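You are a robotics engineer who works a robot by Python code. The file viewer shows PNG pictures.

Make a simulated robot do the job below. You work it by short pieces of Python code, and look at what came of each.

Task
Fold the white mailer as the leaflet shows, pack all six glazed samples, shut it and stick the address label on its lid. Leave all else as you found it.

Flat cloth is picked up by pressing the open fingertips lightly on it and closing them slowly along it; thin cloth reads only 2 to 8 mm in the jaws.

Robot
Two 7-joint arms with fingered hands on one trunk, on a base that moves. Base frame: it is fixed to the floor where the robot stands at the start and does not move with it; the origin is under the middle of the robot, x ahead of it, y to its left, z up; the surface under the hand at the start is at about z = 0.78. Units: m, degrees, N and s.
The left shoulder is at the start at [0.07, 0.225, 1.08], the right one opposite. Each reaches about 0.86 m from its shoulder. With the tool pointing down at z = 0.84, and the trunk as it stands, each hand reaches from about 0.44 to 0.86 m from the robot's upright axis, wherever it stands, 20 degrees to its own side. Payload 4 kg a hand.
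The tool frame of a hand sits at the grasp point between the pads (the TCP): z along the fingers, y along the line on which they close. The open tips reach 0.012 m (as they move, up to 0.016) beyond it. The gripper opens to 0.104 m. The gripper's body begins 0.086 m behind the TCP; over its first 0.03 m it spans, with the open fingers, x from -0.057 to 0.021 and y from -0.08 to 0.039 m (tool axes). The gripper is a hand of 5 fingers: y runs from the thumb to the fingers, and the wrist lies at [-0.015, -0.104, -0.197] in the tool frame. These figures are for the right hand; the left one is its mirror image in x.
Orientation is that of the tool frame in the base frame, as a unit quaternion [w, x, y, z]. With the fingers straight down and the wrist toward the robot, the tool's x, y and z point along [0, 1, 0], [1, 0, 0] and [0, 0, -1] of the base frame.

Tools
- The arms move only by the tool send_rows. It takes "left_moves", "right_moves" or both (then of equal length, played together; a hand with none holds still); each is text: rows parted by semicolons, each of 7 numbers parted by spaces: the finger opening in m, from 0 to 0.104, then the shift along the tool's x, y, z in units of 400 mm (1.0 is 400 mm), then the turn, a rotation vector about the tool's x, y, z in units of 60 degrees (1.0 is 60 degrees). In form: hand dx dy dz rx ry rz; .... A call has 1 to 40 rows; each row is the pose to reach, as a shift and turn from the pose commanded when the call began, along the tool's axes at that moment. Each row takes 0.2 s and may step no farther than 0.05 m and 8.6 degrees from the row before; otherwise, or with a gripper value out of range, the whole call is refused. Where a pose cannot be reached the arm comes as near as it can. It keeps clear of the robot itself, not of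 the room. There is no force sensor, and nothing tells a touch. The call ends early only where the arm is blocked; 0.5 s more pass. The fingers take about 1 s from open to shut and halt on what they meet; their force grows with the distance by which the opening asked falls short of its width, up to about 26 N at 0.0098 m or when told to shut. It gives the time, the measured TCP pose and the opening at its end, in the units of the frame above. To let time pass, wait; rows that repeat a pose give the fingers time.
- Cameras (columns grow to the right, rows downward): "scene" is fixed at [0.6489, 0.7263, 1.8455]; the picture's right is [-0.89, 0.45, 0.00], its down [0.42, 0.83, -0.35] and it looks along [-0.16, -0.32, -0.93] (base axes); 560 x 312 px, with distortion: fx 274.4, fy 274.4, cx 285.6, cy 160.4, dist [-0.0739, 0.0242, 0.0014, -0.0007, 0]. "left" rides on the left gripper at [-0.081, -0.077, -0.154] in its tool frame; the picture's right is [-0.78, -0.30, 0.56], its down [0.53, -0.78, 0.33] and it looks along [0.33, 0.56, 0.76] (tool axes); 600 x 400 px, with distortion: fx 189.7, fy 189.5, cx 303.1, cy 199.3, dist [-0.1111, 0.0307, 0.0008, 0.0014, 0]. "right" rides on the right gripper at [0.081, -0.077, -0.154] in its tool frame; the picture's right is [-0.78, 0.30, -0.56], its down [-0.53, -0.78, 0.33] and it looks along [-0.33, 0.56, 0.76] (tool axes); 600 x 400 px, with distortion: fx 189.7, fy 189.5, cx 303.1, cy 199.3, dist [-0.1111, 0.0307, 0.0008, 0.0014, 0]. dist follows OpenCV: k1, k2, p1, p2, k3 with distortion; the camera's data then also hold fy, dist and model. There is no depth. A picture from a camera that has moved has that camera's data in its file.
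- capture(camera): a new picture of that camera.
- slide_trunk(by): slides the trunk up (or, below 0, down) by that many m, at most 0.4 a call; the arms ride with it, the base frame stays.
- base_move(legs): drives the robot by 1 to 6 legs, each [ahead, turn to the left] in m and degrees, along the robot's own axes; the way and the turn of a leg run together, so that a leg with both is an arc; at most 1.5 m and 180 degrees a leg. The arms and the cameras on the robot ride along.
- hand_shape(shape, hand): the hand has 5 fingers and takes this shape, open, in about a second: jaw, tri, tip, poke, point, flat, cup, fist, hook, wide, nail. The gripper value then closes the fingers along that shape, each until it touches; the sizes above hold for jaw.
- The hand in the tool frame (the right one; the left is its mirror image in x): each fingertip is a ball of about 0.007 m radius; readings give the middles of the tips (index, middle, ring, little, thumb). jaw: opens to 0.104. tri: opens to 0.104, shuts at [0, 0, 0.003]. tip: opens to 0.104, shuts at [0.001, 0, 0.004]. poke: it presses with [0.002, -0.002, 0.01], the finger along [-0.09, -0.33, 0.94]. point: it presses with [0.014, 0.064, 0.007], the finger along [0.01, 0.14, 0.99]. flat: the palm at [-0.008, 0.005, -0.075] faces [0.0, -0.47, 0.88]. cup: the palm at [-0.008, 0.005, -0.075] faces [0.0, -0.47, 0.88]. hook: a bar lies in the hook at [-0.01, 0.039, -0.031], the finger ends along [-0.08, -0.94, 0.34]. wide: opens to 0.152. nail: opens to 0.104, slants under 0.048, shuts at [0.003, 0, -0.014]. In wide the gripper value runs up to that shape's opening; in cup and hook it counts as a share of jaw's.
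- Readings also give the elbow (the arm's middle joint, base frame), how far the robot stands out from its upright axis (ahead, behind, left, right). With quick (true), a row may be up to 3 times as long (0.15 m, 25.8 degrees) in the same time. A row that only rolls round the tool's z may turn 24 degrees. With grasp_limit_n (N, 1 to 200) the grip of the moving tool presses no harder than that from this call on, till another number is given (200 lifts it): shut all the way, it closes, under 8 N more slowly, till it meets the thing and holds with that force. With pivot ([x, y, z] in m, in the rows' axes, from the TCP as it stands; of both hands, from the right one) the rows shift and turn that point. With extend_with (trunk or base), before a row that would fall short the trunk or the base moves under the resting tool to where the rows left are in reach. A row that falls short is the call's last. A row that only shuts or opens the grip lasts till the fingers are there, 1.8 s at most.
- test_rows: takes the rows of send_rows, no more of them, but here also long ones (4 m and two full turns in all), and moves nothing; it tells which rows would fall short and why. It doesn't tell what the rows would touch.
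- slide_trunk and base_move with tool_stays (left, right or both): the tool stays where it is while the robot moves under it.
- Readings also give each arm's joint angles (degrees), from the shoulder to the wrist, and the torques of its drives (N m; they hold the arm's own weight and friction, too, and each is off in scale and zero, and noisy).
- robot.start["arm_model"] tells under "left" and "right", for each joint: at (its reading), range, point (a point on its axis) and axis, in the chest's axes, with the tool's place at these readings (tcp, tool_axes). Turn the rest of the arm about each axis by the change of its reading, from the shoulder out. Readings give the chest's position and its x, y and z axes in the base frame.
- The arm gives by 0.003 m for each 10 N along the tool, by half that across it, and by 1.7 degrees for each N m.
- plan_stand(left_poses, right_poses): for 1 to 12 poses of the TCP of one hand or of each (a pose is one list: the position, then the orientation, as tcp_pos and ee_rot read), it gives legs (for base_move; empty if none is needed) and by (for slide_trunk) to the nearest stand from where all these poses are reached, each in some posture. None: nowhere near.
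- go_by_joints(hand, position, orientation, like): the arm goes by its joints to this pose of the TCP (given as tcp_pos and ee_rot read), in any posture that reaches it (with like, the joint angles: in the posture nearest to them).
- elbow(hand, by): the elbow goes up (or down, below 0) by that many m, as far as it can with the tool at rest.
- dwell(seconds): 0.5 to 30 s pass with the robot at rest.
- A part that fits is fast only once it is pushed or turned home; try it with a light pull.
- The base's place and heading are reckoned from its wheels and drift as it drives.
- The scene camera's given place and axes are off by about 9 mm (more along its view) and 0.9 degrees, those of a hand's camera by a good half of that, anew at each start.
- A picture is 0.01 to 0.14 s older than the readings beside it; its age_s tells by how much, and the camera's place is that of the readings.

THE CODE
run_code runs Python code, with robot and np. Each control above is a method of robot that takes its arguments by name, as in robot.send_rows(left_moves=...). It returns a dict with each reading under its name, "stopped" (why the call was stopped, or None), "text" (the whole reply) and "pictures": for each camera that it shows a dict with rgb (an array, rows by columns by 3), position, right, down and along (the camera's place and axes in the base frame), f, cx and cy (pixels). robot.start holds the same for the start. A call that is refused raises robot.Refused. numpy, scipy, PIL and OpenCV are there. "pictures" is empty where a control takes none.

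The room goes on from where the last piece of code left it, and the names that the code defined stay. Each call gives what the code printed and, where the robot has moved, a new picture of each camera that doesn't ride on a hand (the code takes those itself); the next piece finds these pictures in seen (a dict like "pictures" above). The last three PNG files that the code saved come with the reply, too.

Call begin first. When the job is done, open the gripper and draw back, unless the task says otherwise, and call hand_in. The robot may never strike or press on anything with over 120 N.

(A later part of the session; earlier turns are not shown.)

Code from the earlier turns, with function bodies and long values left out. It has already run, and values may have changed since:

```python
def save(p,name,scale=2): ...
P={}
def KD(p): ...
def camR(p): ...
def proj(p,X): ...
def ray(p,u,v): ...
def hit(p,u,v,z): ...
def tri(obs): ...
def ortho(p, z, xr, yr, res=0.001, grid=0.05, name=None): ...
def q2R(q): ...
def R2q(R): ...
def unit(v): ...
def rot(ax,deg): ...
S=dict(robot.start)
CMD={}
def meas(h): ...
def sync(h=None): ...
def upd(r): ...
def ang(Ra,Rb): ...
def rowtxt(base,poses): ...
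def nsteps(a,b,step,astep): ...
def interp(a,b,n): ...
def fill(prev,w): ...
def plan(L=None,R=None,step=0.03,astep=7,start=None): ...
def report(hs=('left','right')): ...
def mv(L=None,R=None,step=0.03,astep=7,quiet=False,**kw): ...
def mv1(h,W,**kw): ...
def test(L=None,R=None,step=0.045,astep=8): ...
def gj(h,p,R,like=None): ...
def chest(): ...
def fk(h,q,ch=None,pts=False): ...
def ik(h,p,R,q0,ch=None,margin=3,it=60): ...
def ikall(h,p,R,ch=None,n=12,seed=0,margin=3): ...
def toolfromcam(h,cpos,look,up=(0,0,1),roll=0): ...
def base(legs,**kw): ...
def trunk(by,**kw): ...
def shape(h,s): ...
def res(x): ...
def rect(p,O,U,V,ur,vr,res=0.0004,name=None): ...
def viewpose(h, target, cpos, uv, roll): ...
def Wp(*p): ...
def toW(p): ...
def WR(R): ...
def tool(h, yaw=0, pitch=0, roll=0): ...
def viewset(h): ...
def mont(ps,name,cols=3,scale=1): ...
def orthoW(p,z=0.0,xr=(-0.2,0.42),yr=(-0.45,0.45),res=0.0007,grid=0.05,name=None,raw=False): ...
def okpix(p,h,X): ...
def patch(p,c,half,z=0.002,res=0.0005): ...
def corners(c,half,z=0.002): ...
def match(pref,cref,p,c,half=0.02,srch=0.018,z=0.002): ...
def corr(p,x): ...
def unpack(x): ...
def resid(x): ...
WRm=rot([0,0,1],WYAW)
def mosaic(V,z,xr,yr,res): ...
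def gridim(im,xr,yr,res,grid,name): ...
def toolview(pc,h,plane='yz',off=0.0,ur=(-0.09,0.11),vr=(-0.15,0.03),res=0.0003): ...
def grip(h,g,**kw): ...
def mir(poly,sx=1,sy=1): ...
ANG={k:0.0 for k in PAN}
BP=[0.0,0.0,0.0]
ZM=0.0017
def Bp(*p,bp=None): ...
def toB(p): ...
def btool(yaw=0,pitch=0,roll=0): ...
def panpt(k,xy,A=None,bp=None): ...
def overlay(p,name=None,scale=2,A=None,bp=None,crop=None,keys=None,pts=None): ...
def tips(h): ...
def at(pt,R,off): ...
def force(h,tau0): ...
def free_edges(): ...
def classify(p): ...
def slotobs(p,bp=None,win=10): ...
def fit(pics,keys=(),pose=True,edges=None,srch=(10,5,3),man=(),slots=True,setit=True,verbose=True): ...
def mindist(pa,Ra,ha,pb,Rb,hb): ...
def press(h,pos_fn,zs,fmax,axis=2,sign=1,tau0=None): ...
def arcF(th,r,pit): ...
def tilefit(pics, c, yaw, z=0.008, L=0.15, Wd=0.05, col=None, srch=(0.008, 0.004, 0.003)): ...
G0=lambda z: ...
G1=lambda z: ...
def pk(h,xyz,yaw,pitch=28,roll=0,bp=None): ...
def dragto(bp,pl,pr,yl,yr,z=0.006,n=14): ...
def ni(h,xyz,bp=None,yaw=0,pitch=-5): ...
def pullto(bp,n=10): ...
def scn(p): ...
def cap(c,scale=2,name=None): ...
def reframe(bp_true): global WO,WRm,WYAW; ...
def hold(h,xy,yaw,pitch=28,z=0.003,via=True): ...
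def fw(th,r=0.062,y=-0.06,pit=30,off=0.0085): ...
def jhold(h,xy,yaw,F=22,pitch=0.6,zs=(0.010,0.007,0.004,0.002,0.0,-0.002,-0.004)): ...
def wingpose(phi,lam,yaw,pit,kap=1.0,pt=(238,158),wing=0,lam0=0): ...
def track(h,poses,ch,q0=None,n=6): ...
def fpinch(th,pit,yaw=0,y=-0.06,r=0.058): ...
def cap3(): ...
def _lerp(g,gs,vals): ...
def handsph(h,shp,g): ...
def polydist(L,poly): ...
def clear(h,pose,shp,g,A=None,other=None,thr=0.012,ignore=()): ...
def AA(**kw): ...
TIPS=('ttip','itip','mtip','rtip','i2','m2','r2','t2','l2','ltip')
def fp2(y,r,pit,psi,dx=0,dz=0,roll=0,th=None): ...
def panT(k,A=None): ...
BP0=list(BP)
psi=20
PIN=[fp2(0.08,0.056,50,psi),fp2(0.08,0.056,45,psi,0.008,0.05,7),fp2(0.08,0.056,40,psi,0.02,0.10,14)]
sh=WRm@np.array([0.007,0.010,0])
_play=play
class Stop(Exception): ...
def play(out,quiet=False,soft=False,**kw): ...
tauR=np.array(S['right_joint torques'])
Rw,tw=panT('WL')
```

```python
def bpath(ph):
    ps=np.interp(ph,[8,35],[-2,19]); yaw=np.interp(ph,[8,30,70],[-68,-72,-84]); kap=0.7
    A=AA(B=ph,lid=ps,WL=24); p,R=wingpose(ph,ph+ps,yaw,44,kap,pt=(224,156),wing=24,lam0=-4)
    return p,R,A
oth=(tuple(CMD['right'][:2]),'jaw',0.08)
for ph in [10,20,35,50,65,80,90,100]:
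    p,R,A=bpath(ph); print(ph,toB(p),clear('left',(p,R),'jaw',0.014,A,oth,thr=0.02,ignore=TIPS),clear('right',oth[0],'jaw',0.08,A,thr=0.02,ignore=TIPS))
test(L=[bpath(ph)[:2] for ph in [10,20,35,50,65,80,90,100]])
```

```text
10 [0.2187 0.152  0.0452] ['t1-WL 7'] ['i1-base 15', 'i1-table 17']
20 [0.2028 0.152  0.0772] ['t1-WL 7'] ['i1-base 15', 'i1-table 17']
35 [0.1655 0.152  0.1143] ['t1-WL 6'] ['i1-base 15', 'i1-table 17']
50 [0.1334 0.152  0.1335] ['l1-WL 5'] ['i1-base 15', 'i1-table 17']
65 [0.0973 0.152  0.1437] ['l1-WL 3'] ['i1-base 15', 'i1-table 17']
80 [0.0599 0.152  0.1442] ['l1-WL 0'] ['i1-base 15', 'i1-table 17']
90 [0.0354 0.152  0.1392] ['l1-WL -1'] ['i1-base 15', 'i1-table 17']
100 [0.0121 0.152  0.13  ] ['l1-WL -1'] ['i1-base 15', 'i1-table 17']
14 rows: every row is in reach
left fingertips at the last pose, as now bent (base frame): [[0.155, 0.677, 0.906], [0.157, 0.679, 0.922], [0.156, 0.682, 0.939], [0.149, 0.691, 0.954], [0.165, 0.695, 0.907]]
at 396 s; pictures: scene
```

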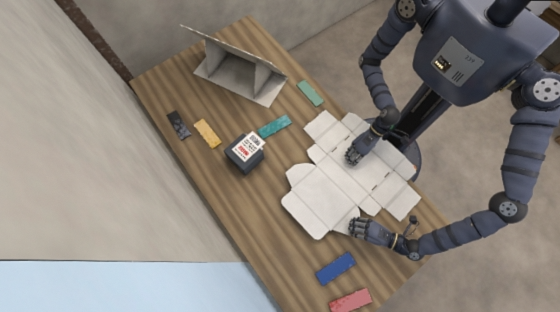

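```python
def bpath(ph,ps=None,wg=24):
    ps=np.interp(ph,[8,35],[-2,19]) if ps is None else ps; yaw=np.interp(ph,[8,30,70],[-68,-72,-84]); kap=0.76
    A=AA(B=ph,lid=ps,WL=wg); p,R=wingpose(ph,ph+ps,yaw,44,kap,pt=(224,152),wing=wg,lam0=-4)
    return p+R[:,1]*0.009,R,A
tauL=np.array(S['left_joint torques'])
mv(L=[(bpath(9)[0],bpath(9)[1],0.026)],grasp_limit_n=200,quiet=True)
mv(L=[bpath(ph)[:2] for ph in [14,20,28,35,45,55]],step=0.012); print(force('left',tauL).round(1),force('right',tauR).round(1))
ANG.update(B=55,lid=17,WL=26)
fit(cap3(),['B','lid','WL'],srch=(20,12,8,5,3)); overlay(P['right'],'a.png'); overlay(P['left'],'b.png'); overlay(P['scene'],'c.png',5,crop=(270,90,450,250))
Rw,tw=panT('WL'); print('thumb in wing',((tips('left')[4]/1000-[0,0,ZM]-tw)@Rw*1000).round(1))
```

```text
left p [0.2593 0.7049 0.9205] err mm [-2.9 -0.1 -1.7] deg 0.2 gap 0.0258 q [49.0, 59.0, -90.5, 89.9, 17.7, 49.4, -13.3] elb [-0.0914, 0.9857, 1.1263]
[8.4 0.8 1.7] [-1.1 -2.1 21.4]
fit pose [-185.4   17.4    1.9] {'B': np.float64(51.8), 'lid': np.float64(22.8), 'WL': np.float64(-4.6)} edges 145 slots 1 med px 0.37
thumb in wing [217.9 153.8  18.4]
at 402 s; pictures: scene, a.png, b.png, c.png
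```

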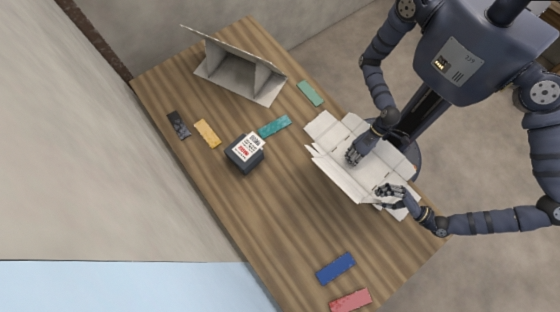

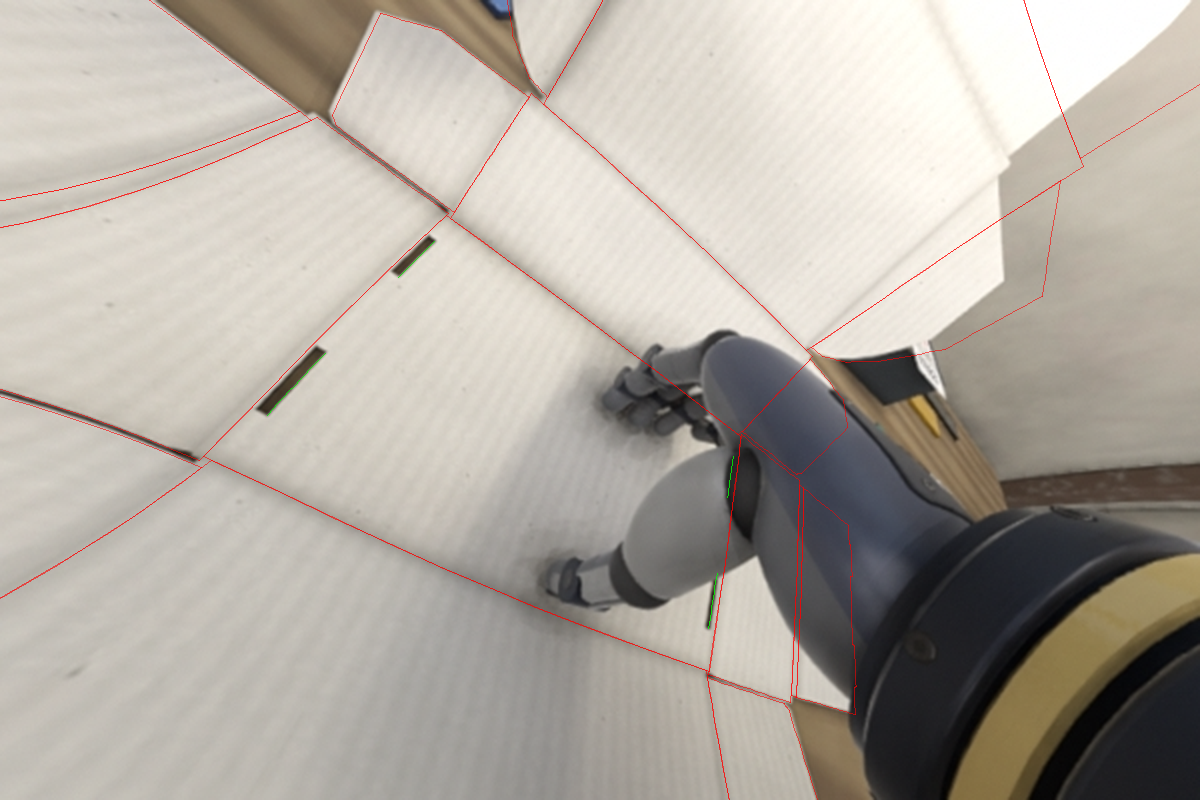

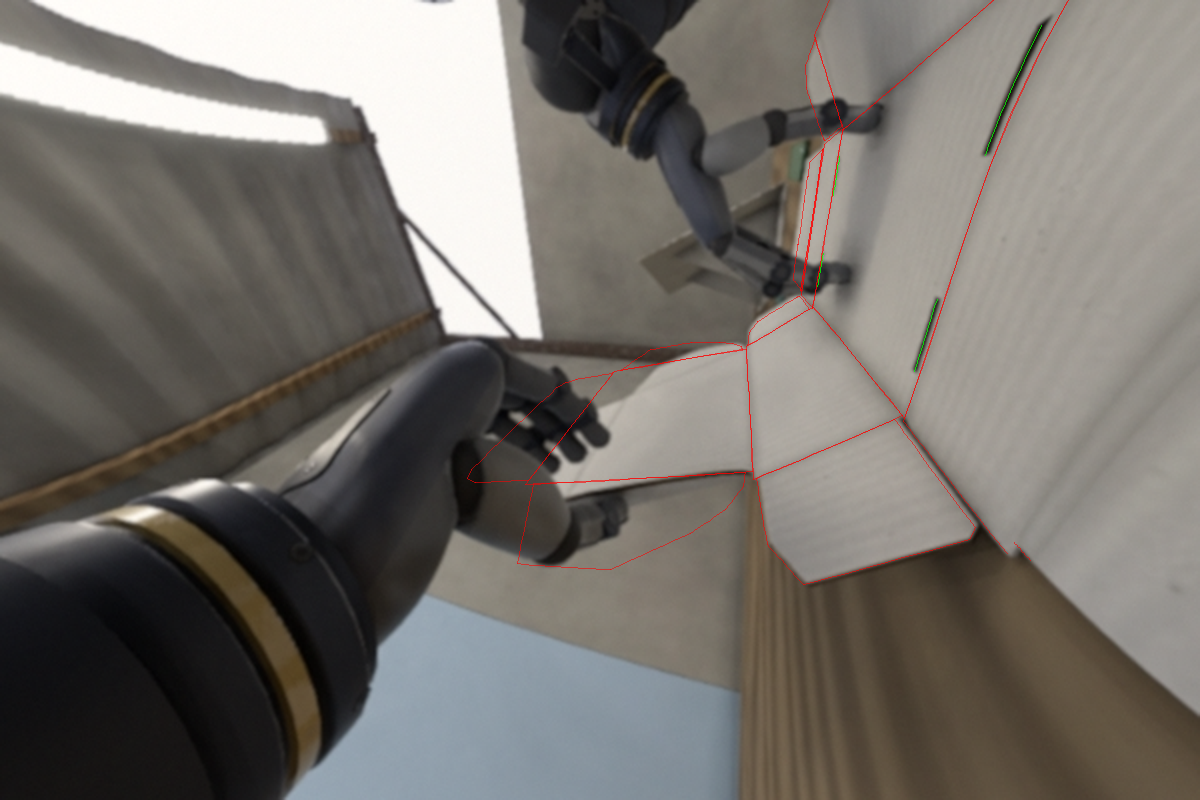

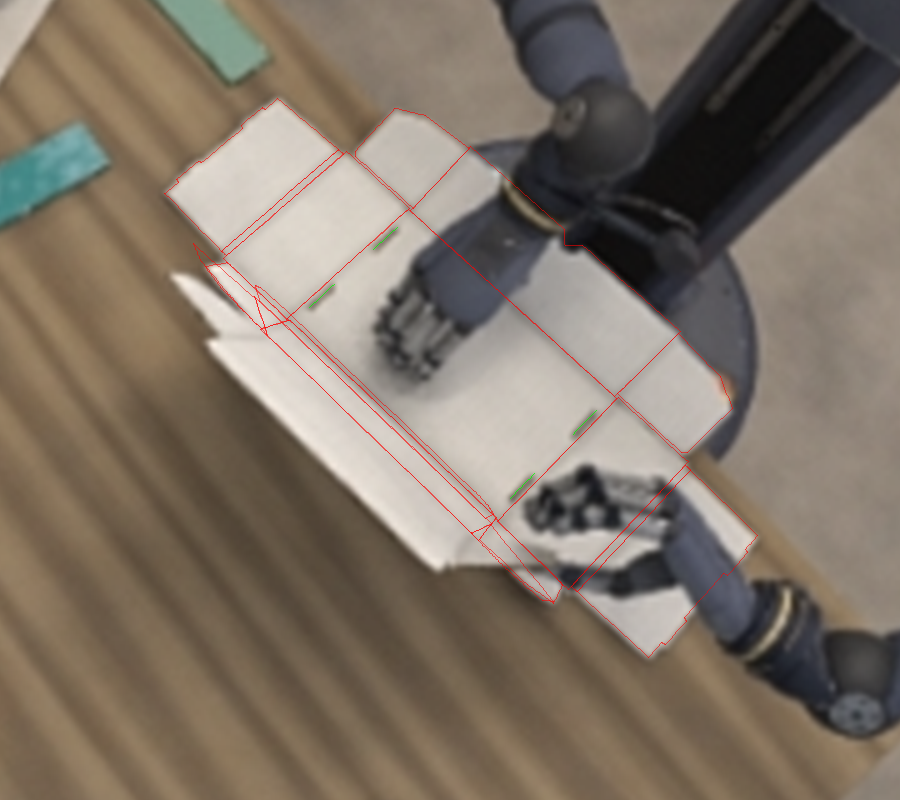

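```python
ANG.update(B=52,lid=8,WL=42)
fit([P['right'],P['scene'],P['left']],['B','lid','WL'],srch=(10,6,4,3),man=[(P['right'],'WR',(272,-175.5),(1003/2,281/2)),(P['right'],'lid',(302,-110),(1009/2,160/2))]); overlay(P['left'],'b.png'); overlay(P['scene'],'c.png',5,crop=(270,90,450,250))
Rw,tw=panT('WL'); print('thumb in wing',((tips('left')[4]/1000-[0,0,ZM]-tw)@Rw*1000).round(1), tips('left')[4])
```

```text
fit pose [-185.5   17.7    1.9] {'B': np.float64(52.2), 'lid': np.float64(8.4), 'WL': np.float64(38.6)} edges 172 slots 1 med px 0.27
thumb in wing [212.4 163.6  -4.7] [126.478  154.8123 128.5612]
at 402 s; pictures: b.png, c.png
```

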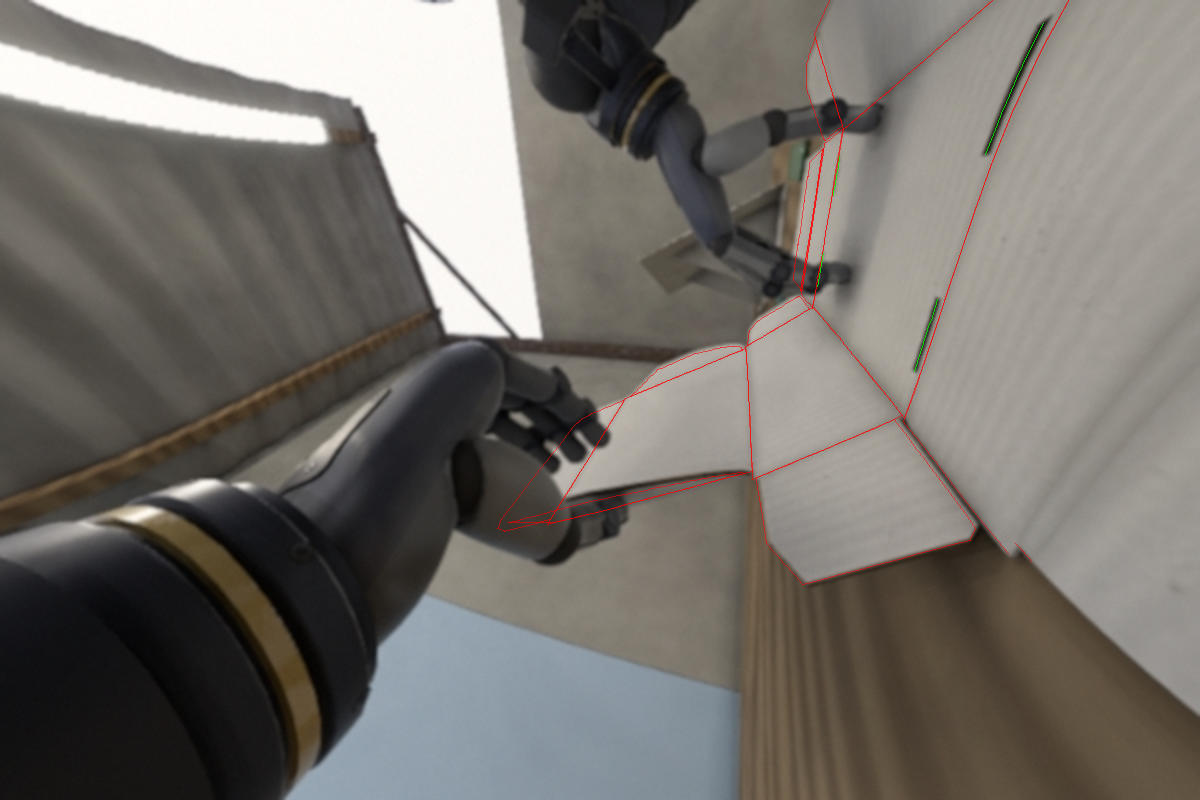

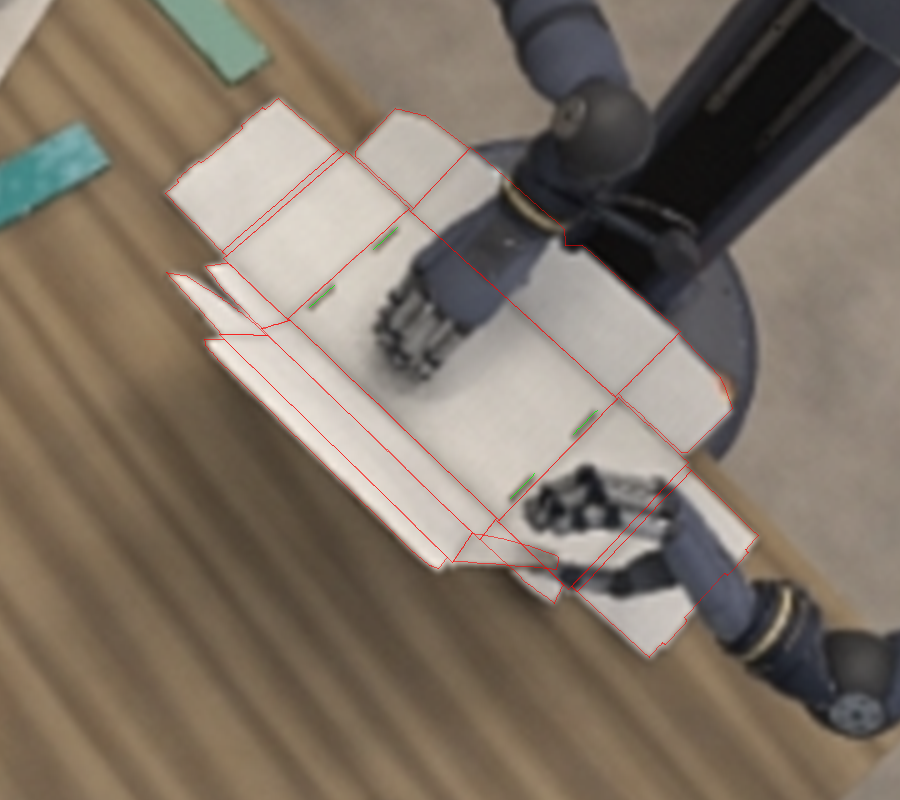

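```python
def bpath(ph,ps=10,wg=32,pt=(226,137)):
    yaw=np.interp(ph,[8,30,70],[-68,-72,-84]); kap=0.8
    A=AA(B=ph,lid=ps,WL=wg); p,R=wingpose(ph,ph+ps,yaw,44,kap,pt=pt,wing=wg,lam0=0)
    return p+R[:,1]*0.009,R,A
for ph in [53,65,80,90,98]:
    p,R,A=bpath(ph); print(ph,toB(p),clear('left',(p,R),'jaw',0.026,A,oth,thr=0.02,ignore=TIPS),clear('right',oth[0],'jaw',0.08,A,thr=0.012,ignore=TIPS))
mv(L=[bpath(53,8,38,(220,145))[:2],bpath(53)[:2]],step=0.008)
mv(L=[bpath(ph)[:2] for ph in [60,70,80]],step=0.012)
ANG.update(B=80,lid=10,WL=32)
fit(cap3(),['B','lid','WL'],srch=(12,8,5,3)); overlay(P['right'],'a.png'); overlay(P['left'],'b.png'); overlay(P['scene'],'c.png',5,crop=(270,90,450,250))
Rw,tw=panT('WL'); print('thumb in wing',((tips('left')[4]/1000-[0,0,ZM]-tw)@Rw*1000).round(1))
```

```text
53 [0.1388 0.1265 0.1394] ['t1-WL 1'] []
65 [0.1087 0.1265 0.1492] ['t1-WL 2'] []
80 [0.0696 0.1265 0.1526] ['t1-WL 2'] []
90 [0.0435 0.1265 0.1493] ['t1-WL 2'] []
98 [0.0233 0.1265 0.1435] ['t1-WL 2'] []
left p [0.2842 0.6957 0.9183] err mm [-1.7  0.1 -1.1] deg 0.2 gap 0.0263 q [50.5, 55.0, -90.5, 86.2, 17.6, 48.7, -9.8] elb [-0.0721, 0.9774, 1.1186]
left p [0.2195 0.6775 0.9307] err mm [ 0.3  0.3 -1.9] deg 0.3 gap 0.0246 q [42.6, 62.4, -87.1, 99.4, 14.3, 46.2, -36.0] elb [-0.12, 0.9922, 1.1283]
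fit pose [-183.4   17.     1.6] {'B': np.float64(48.7), 'lid': np.float64(22.0), 'WL': np.float64(32.0)} edges 93 slots 1 med px 0.27
thumb in wing [219.1 173.4  43.1]
at 405 s; pictures: scene, a.png, b.png, c.png
```

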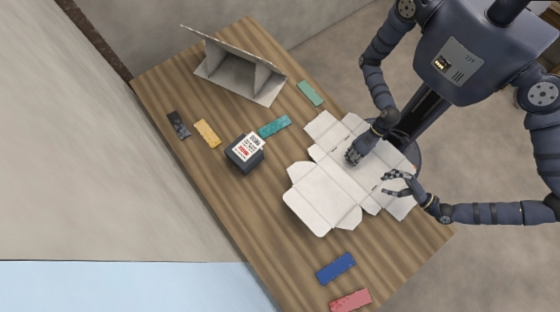

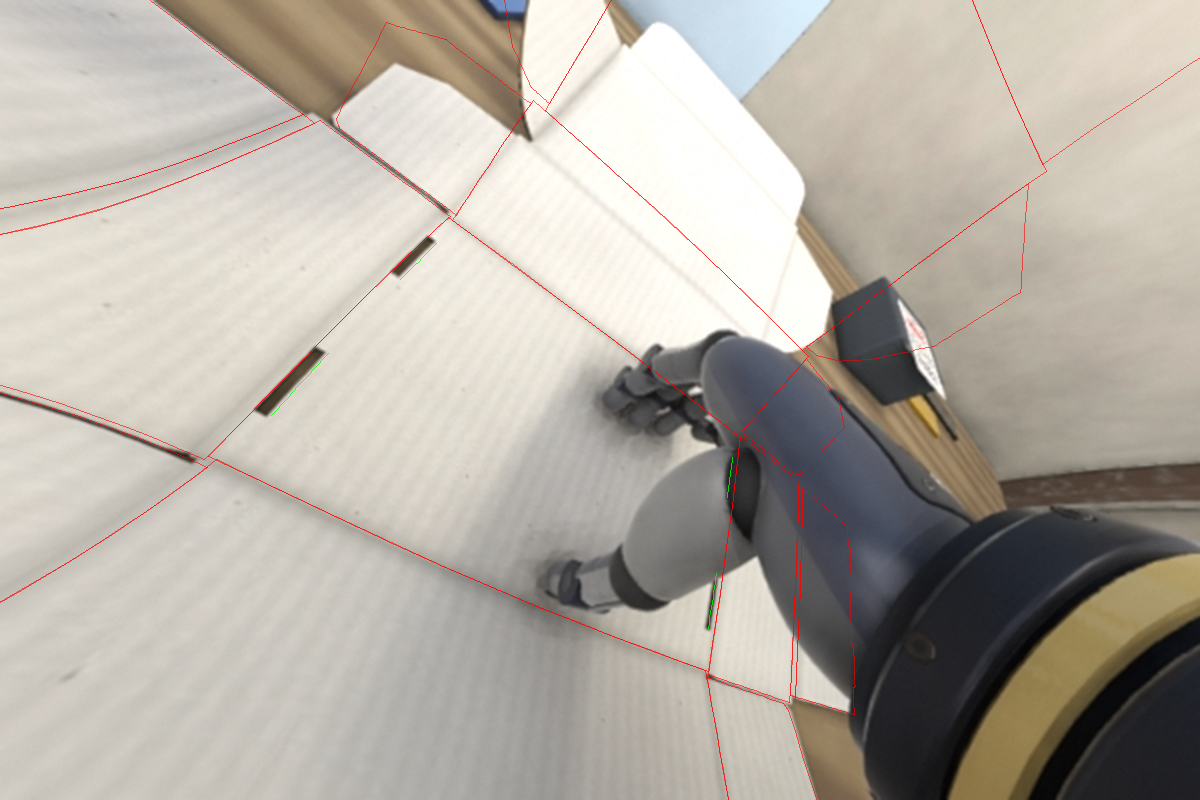

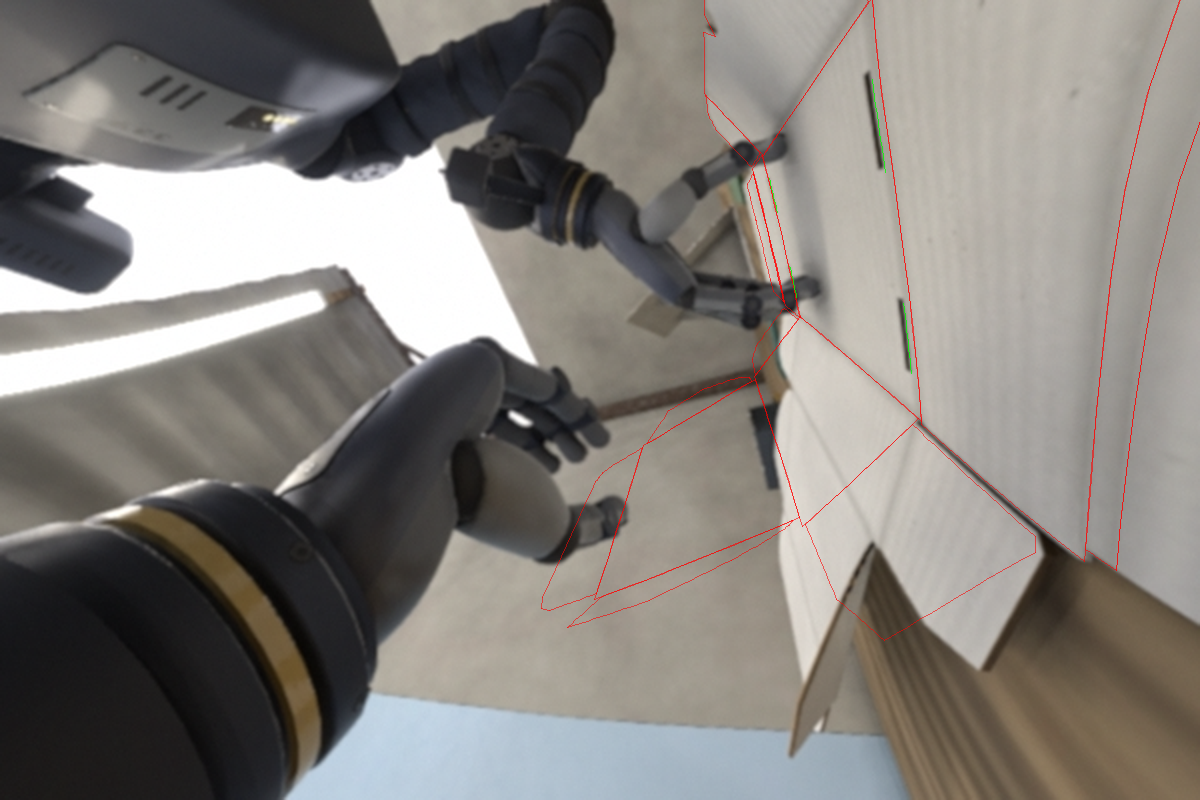

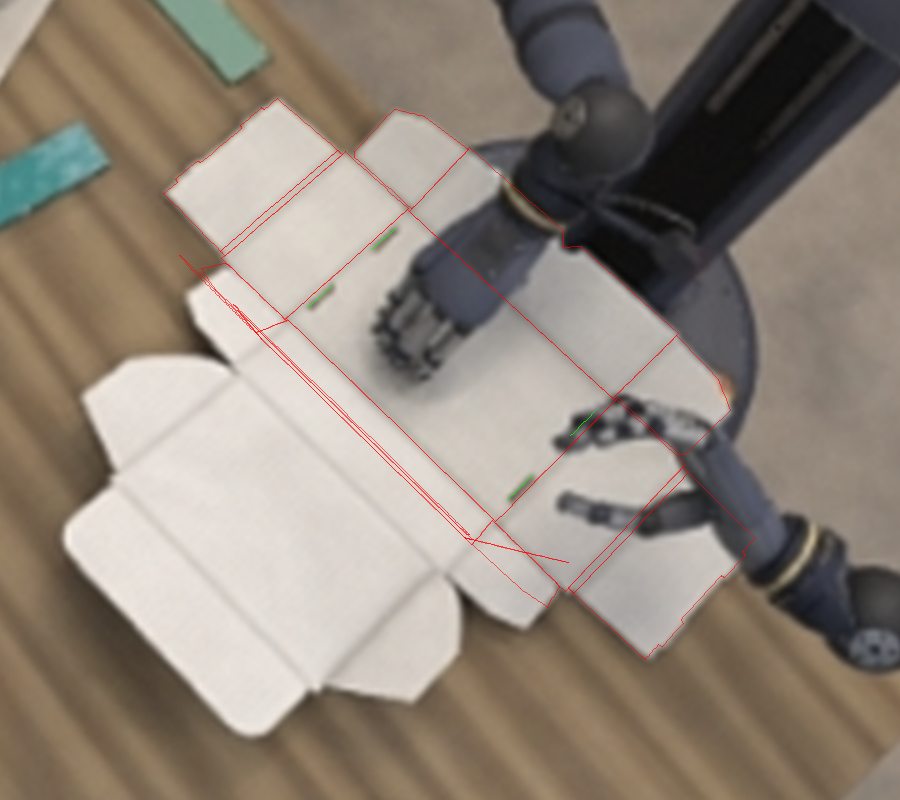

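```python
ANG.update(B=17,lid=0,WL=40); BP[:]=[-0.1855,0.0175,1.9]
fit([P['right'],P['scene'],P['left']],['B','lid','WL'],srch=(10,6,4,3),man=[(P['left'],'WL',(272,175.5),(792/2,756/2))]); overlay(P['left'],'b.png')
PT={'left':np.array([-0.014,0.063,0.0]),'right':np.array([0.014,0.063,0.0])}
def rod(ph,ps=None,pt=(232,92,-8.5),yaw=None,pit=45,roll=0,out=0):
    ps=np.interp(ph,[17,50,135],[0,11,15]) if ps is None else ps
    yaw=np.interp(ph,[17,60],[-64,-90]) if yaw is None else yaw
    A=AA(B=ph,lid=ps); Rb=WRm@rot([0,0,1],BP[2]); R=Rb@rot([0,-1,0],roll)@Rb.T@btool(yaw,pit)
    return at(panpt('lid',[(pt[0],pt[1]+out,pt[2])],A)[0],R,PT['left']),R,A
poses=[]
for ph,out in [(ANG['B'],80),(ANG['B'],40),(ANG['B'],0),(30,0),(45,0),(60,0),(80,0),(100,0),(120,0),(138,0)]:
    p,R,A=rod(ph,pt=(232,92,-8.5-(12 if ph==ANG['B'] else 0)),out=out,roll=np.interp(ph,[17,60],[8,20])); poses.append((p,R))
    print(round(ph),out,toB(p),clear('left',(p,R),'point',0,A,oth,thr=0.012,ignore=('itip',)))
b=track('left',poses,None,q0=np.array(S['left_joint angles'])); print(b[0]); print(b[1].round())
```

```text
fit pose [-184.6   17.2    1.9] {'B': np.float64(18.3), 'lid': np.float64(-4.7), 'WL': np.float64(35.2)} edges 207 slots 0 med px 0.28
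18 80 [ 0.2308  0.2183 -0.0132] ['t1-table -7']
18 40 [ 0.2308  0.1783 -0.0132] ['cam-IL 10', 't1-table -7']
18 0 [ 0.2308  0.1383 -0.0132] ['i1-lid -5', 'i1-WL -6', 'cam-IL -1', 't1-table -7']
30 0 [0.2212 0.1387 0.0338] ['i2-lid -8', 'i0-WL -8']
45 0 [0.2021 0.1382 0.0741] ['i2-lid -6', 'i1-WL -7']
60 0 [0.1761 0.1365 0.1032] ['i1-lid -7', 'i1-WL -7']
80 0 [0.1231 0.1365 0.1193] ['i1-lid -2', 'i1-WL -2']
100 0 [0.0679 0.1365 0.1158] ['i2-lid 1', 'i1-WL 3']
120 0 [0.0174 0.1365 0.0932] ['i2-lid 2', 't2-WL 6']
138 0 [-0.0186  0.1365  0.059 ] ['i2-lid 3', 't2-WL 3']
(0, np.float64(5.173175974553271))
[[  46.   21. -101.    7.   28.   79.   39.]]
at 405 s; pictures: b.png
```

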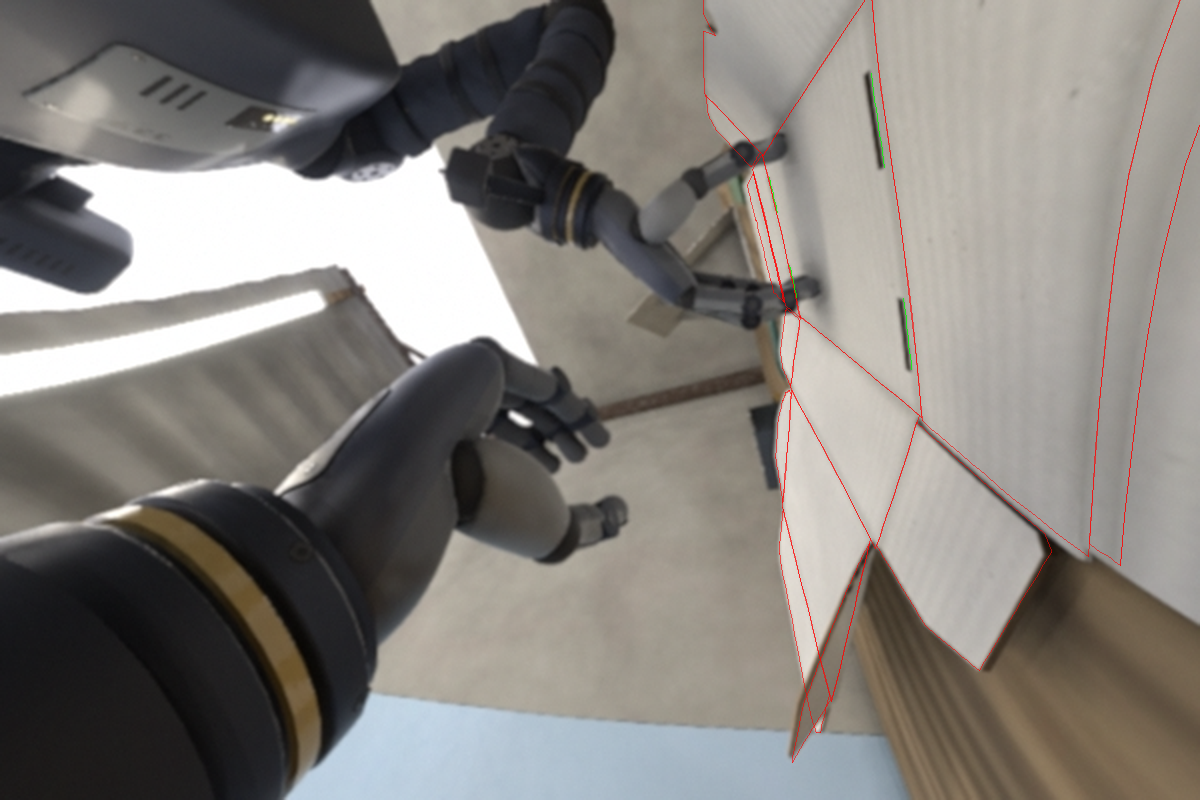

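```python
def thumbpose(ph,ps,g=0.032,pt=(222,96,-8.5),out=0,pit=50,kap=0.8,yaw=None):
    yaw=np.interp(ph,[18,35,70],[-68,-74,-86]) if yaw is None else yaw
    A=AA(B=ph,lid=ps); Rb=WRm@rot([0,0,1],BP[2]); R=Rb@rot([0,-1,0],kap*(ph+ps)-8)@Rb.T@btool(yaw,pit)
    q=panpt('lid',[(pt[0],pt[1]+out*0.82,pt[2]+out*0.57)],A)[0]
    return at(q,R,[0,-0.007-g/2,0.0025]),R,A
b0,l0=ANG['B'],ANG['lid']
seq=[thumbpose(b0,l0,pt=(222,96,-16),out=o) for o in (100,60,30,0)]+[thumbpose(ph,np.interp(ph,[18,50,100],[-4,9,12])) for ph in (22,35,50,65,80,90,100)]
for p,R,A in seq: print(round(A['B']),toB(p),clear('left',(p,R),'jaw',0.032,A,oth,thr=0.01))
b=track('left',[s[:2] for s in seq],None,q0=np.array(S['left_joint angles'])); print(b[0]); print(b[1].round())
```

```text
18 [0.2103 0.1661 0.1013] ['ttip-WL 7']
18 [0.2157 0.1333 0.0791] ['ttip-WL -3']
18 [0.2197 0.1087 0.0625] ['ttip-lid 3', 'ttip-WL -3']
18 [0.2238 0.0841 0.0459] ['t2-lid -1', 't0-WL -11']
22 [0.2172 0.084  0.0651] ['t2-lid -6', 't0-WL -13']
35 [0.1948 0.0836 0.1004] ['t2-lid -6', 't0-WL -14']
50 [0.1581 0.0834 0.1316] ['t2-lid -6', 't0-WL -13']
65 [0.1205 0.0832 0.1484] ['t2-lid -5', 't0-WL -14']
80 [0.0801 0.0832 0.1552] ['t2-lid -5', 't0-WL -15']
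90 [0.0529 0.0832 0.1539] ['t2-lid -5', 't0-WL -15']
100 [0.0262 0.0832 0.1478] ['t2-lid -5', 't0-WL -15']
(11, np.float64(41.52553598847838))
[[  59.   45. -102.   62.   27.   55.   39.]
 [  57.   40. -101.   57.   28.   54.   37.]
 [  56.   35. -100.   53.   28.   54.   36.]
 [  54.   30. -100.   48.   28.   54.   35.]
 [  55.   33.  -99.   54.   28.   53.   31.]
 [  55.   39.  -97.   64.   24.   54.   17.]
 [  55.   45.  -95.   76.   19.   53.    2.]
 [  55.   51.  -95.   87.   14.   50.   -9.]
 [  51.   56.  -92.   96.   11.   46.  -23.]
 [  46.   58.  -90.  100.   10.   45.  -34.]
 [  40.   59.  -88.  102.    9.   45.  -46.]]
at 405 s; pictures: none, as the robot has not moved
```

```python
kw=dict(pit=57,kap=0.78)
seq=[thumbpose(b0,l0,pt=(224,95,-23),out=o,**kw) for o in (110,75,35,0)]+[thumbpose(ph,np.interp(ph,[18,50,100],[-4,9,12]),pt=(224,95,-14),**kw) for ph in (22,35,50,65,80,90,100)]
for p,R,A in seq: print(round(A['B']),toB(p),clear('left',(p,R),'jaw',0.032,A,oth,thr=0.012))
test(L=[(Bp(0.12,0.2,0.17),thumbpose(40,0,**kw)[1])]+[s[:2] for s in seq])
```

```text
18 [0.2117 0.1755 0.1019] []
18 [0.2164 0.1468 0.0825] ['ttip-WL 3']
18 [0.2218 0.114  0.0603] ['ttip-lid 6', 'ttip-WL 2']
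18 [0.2265 0.0853 0.0409] ['rtip-lid 2', 't0-WL -3']
22 [0.22   0.0852 0.0619] ['t2-lid -1', 't0-WL -9']
35 [0.1988 0.085  0.0985] ['t2-lid -0', 't0-WL -9']
50 [0.1629 0.0848 0.1315] ['t2-lid -0', 't0-WL -7']
65 [0.1254 0.0846 0.15  ] ['ltip-lid -0', 't0-WL -4']
80 [0.0846 0.0846 0.1583] ['ltip-lid -4', 'l2-T 10', 'palm-WL -5']
90 [0.0567 0.0846 0.1579] ['ltip-lid -6', 'l2-T 8', 'palm-WL -7']
100 [0.0292 0.0846 0.1526] ['ltip-lid -7', 'l2-T 6', 'palm-WL -9']
27 rows: every row is in reach
left fingertips at the last pose, as now bent (base frame): [[0.181, 0.608, 0.93], [0.184, 0.61, 0.947], [0.184, 0.614, 0.964], [0.175, 0.622, 0.979], [0.208, 0.639, 0.928]]
at 405 s; pictures: scene
```

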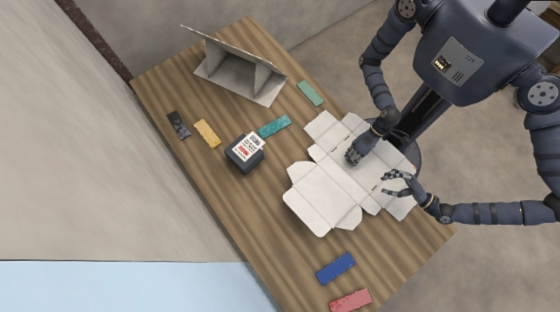

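```python
kw=dict(pit=55,kap=0.86,g=0.045)
seq=[thumbpose(b0,l0,pt=(224,98,-22),out=o,**kw) for o in (115,75,35,0)]+[thumbpose(ph,np.interp(ph,[18,50,100],[-4,9,12]),pt=(224,98,-13),**kw) for ph in (22,35,50,65,80,90,100)]
for p,R,A in seq: print(round(A['B']),toB(p),clear('left',(p,R),'jaw',0.045,A,oth,thr=0.012))
mv(L=[(Bp(0.12,0.2,0.17),thumbpose(40,0,**kw)[1],0.045),seq[0][:2]],step=0.025)
mv(L=[s[:2] for s in seq[1:4]],step=0.012)
cap3(); overlay(P['left'],'a.png')
mv(L=[s[:2] for s in seq[4:7]],step=0.012)
ANG.update(B=50,lid=9,WL=42)
fit(cap3(),['B','lid','WL'],srch=(12,8,5,3)); overlay(P['left'],'b.png'); overlay(P['scene'],'c.png',5,crop=(270,90,450,250))
Rw,tw=panT('lid'); print('thumb in lid',((tips('left')[4]/1000-[0,0,ZM]-tw)@Rw*1000).round(1))
```

```text
18 [0.2117 0.1785 0.1107] []
18 [0.2171 0.1457 0.0885] ['ttip-WL 4']
18 [0.2225 0.1129 0.0664] ['ttip-lid 9', 'ttip-WL 3']
18 [0.2272 0.0842 0.047 ] ['t1-lid 5', 't0-WL -10']
22 [0.2199 0.0841 0.068 ] ['t2-lid -2', 't0-WL -11']
35 [0.1962 0.0837 0.104 ] ['t2-lid -2', 't0-WL -13']
50 [0.1579 0.0834 0.1353] ['t2-lid -1', 't0-WL -14']
65 [0.1192 0.0832 0.1516] ['t2-lid -1', 't0-WL -12']
80 [0.0779 0.0832 0.1579] ['t2-lid -1', 't0-WL -11']
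90 [0.0501 0.0832 0.1562] ['t2-lid -1', 't0-WL -11']
100 [0.0229 0.0832 0.1495] ['t2-lid -1', 't0-WL -10']
left p [0.3426 0.7645 0.89  ] err mm [-0.7 -0.2 -0.7] deg 0.3 gap 0.0433 q [56.4, 45.0, -97.4, 57.9, 26.3, 61.7, 38.5] elb [-0.0202, 0.9456, 1.1095]
left p [0.3822 0.6768 0.8269] err mm [-1.  -1.  -0.1] deg 0.1 gap 0.0455 q [50.9, 26.2, -96.1, 39.3, 27.4, 62.5, 35.2] elb [0.0302, 0.8671, 1.0572]
left p [0.3171 0.6578 0.9141] err mm [ 0.4 -0.9 -1.2] deg 0.2 gap 0.0453 q [53.2, 43.0, -92.6, 70.9, 17.1, 60.9, 0.0] elb [-0.0172, 0.9374, 1.0974]
fit pose [-184.2   18.3    1.8] {'B': np.float64(52.1), 'lid': np.float64(4.1), 'WL': np.float64(52.6)} edges 154 slots 2 med px 0.30
thumb in lid [222.5  96.2 -13. ]
at 414 s; pictures: scene, a.png, b.png, c.png
```

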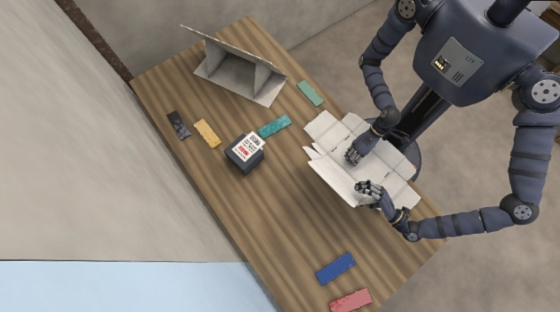

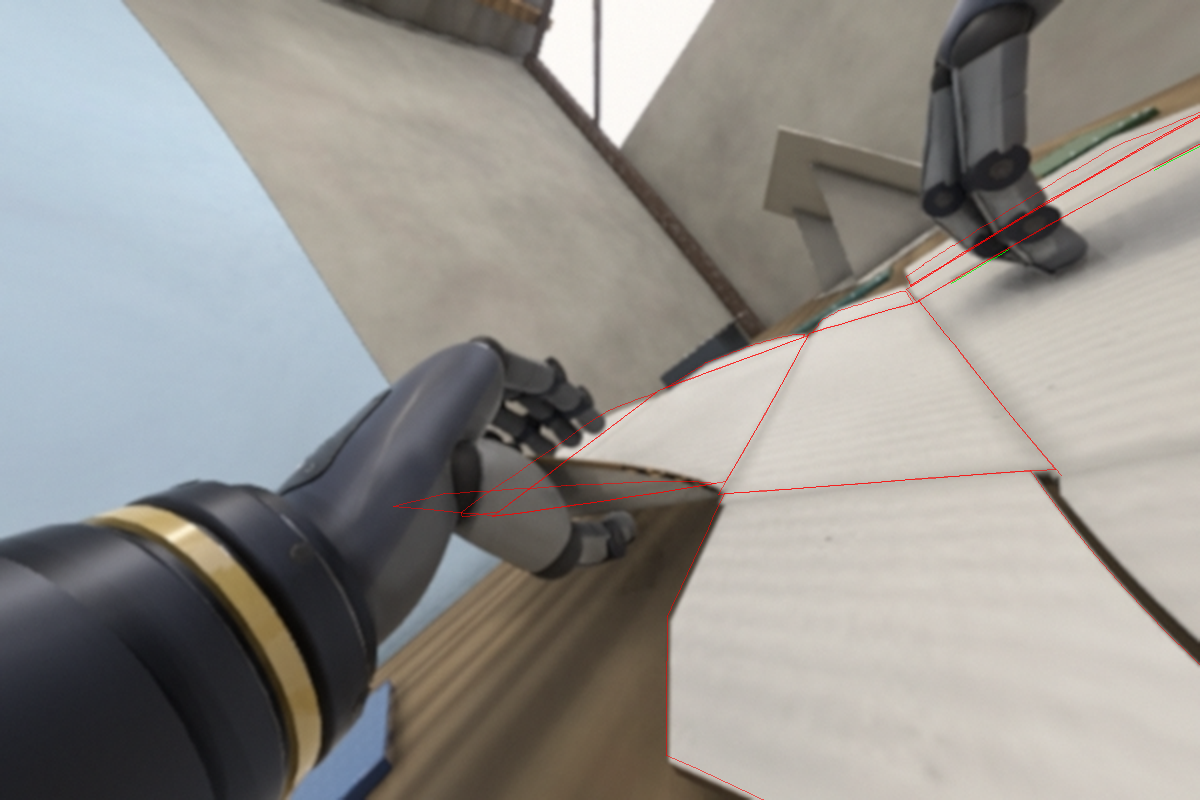

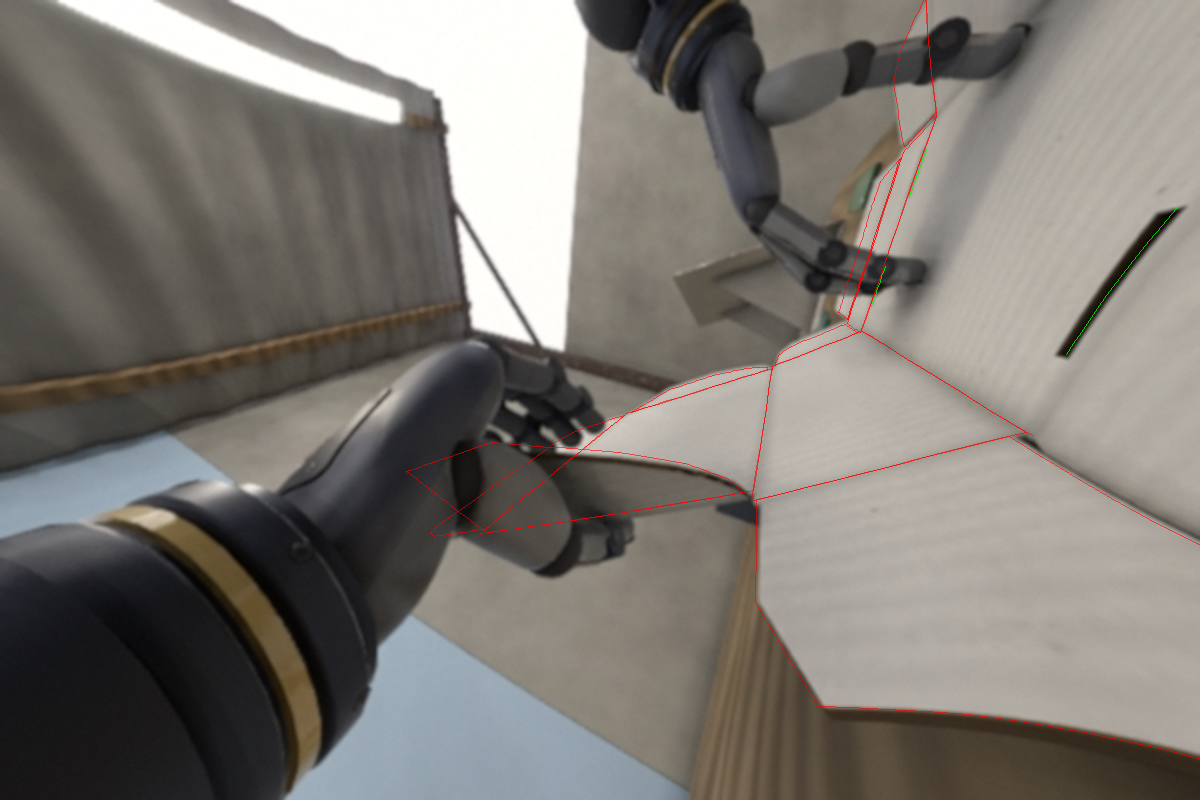

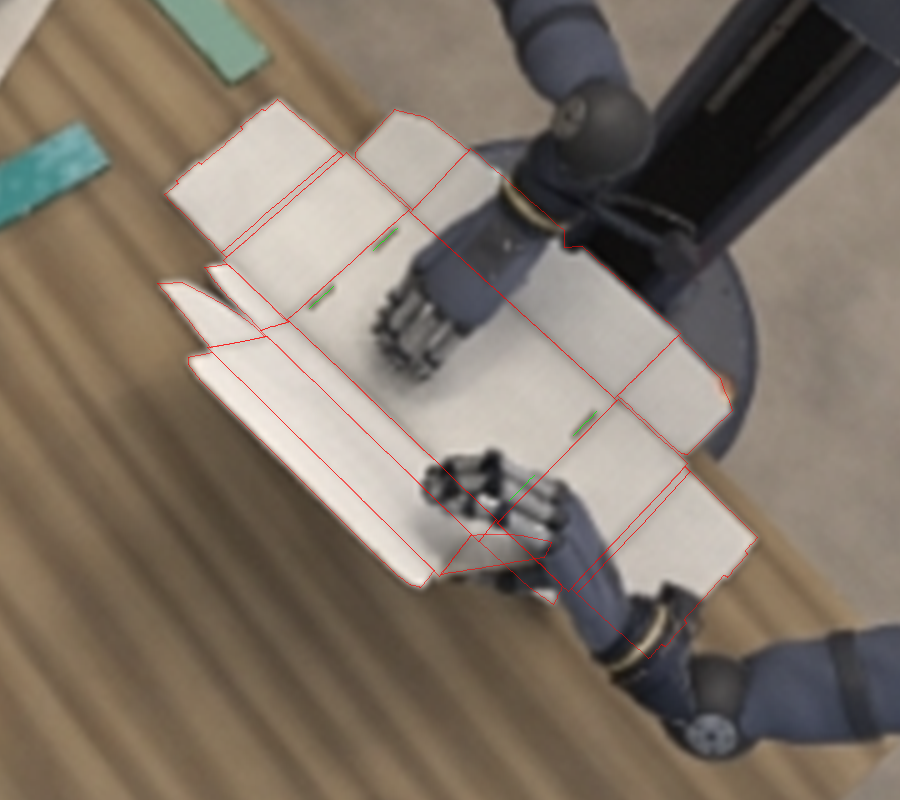

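```python
seq=[thumbpose(ph,6,pt=(224,97,-13),**kw) for ph in (60,70,80,90,100,105)]
for p,R,A in seq: print(round(A['B']),toB(p),clear('left',(p,R),'jaw',0.045,A,oth,thr=0.015),clear('right',oth[0],'jaw',0.08,A,thr=0.012,ignore=TIPS))
mv(L=[s[:2] for s in seq[:5]],step=0.012); print(force('right',tauR).round(1))
ANG.update(B=100,lid=6,WL=52)
fit(cap3(),['B','lid','WL'],srch=(12,8,5,3)); overlay(P['left'],'b.png'); overlay(P['scene'],'c.png',5,crop=(270,90,450,250)); overlay(P['right'],'a.png')
Rw,tw=panT('lid'); print('thumb in lid',((tips('left')[4]/1000-[0,0,ZM]-tw)@Rw*1000).round(1))
```

```text
60 [0.1374 0.0823 0.1459] ['t2-lid -2', 't2-WL -2'] []
70 [0.1114 0.0822 0.154 ] ['t2-lid -1', 't2-WL -1'] []
80 [0.0846 0.0822 0.1583] ['t2-lid -1', 't2-WL -1'] []
90 [0.0575 0.0822 0.158 ] ['t2-lid -1', 'palm-WL -2'] []
100 [0.0307 0.0822 0.1529] ['t2-lid -1', 'palm-WL -2'] []
105 [0.0178 0.0822 0.1487] ['t2-lid -1', 'palm-WL -3'] []
left p [0.1958 0.6249 0.9333] err mm [ 1.3 -0.3  0.4] deg 0.4 gap 0.0449 q [43.1, 57.5, -88.1, 98.4, 3.9, 51.2, -41.3] elb [-0.0979, 0.9799, 1.1079]
[-0.6 -2.5 21.3]
fit pose [-185.5   17.3    2. ] {'B': np.float64(99.3), 'lid': np.float64(5.0), 'WL': np.float64(44.0)} edges 108 slots 0 med px 0.24
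thumb in lid [223.5  98.2 -14.3]
at 417 s; pictures: scene, b.png, c.png, a.png
```

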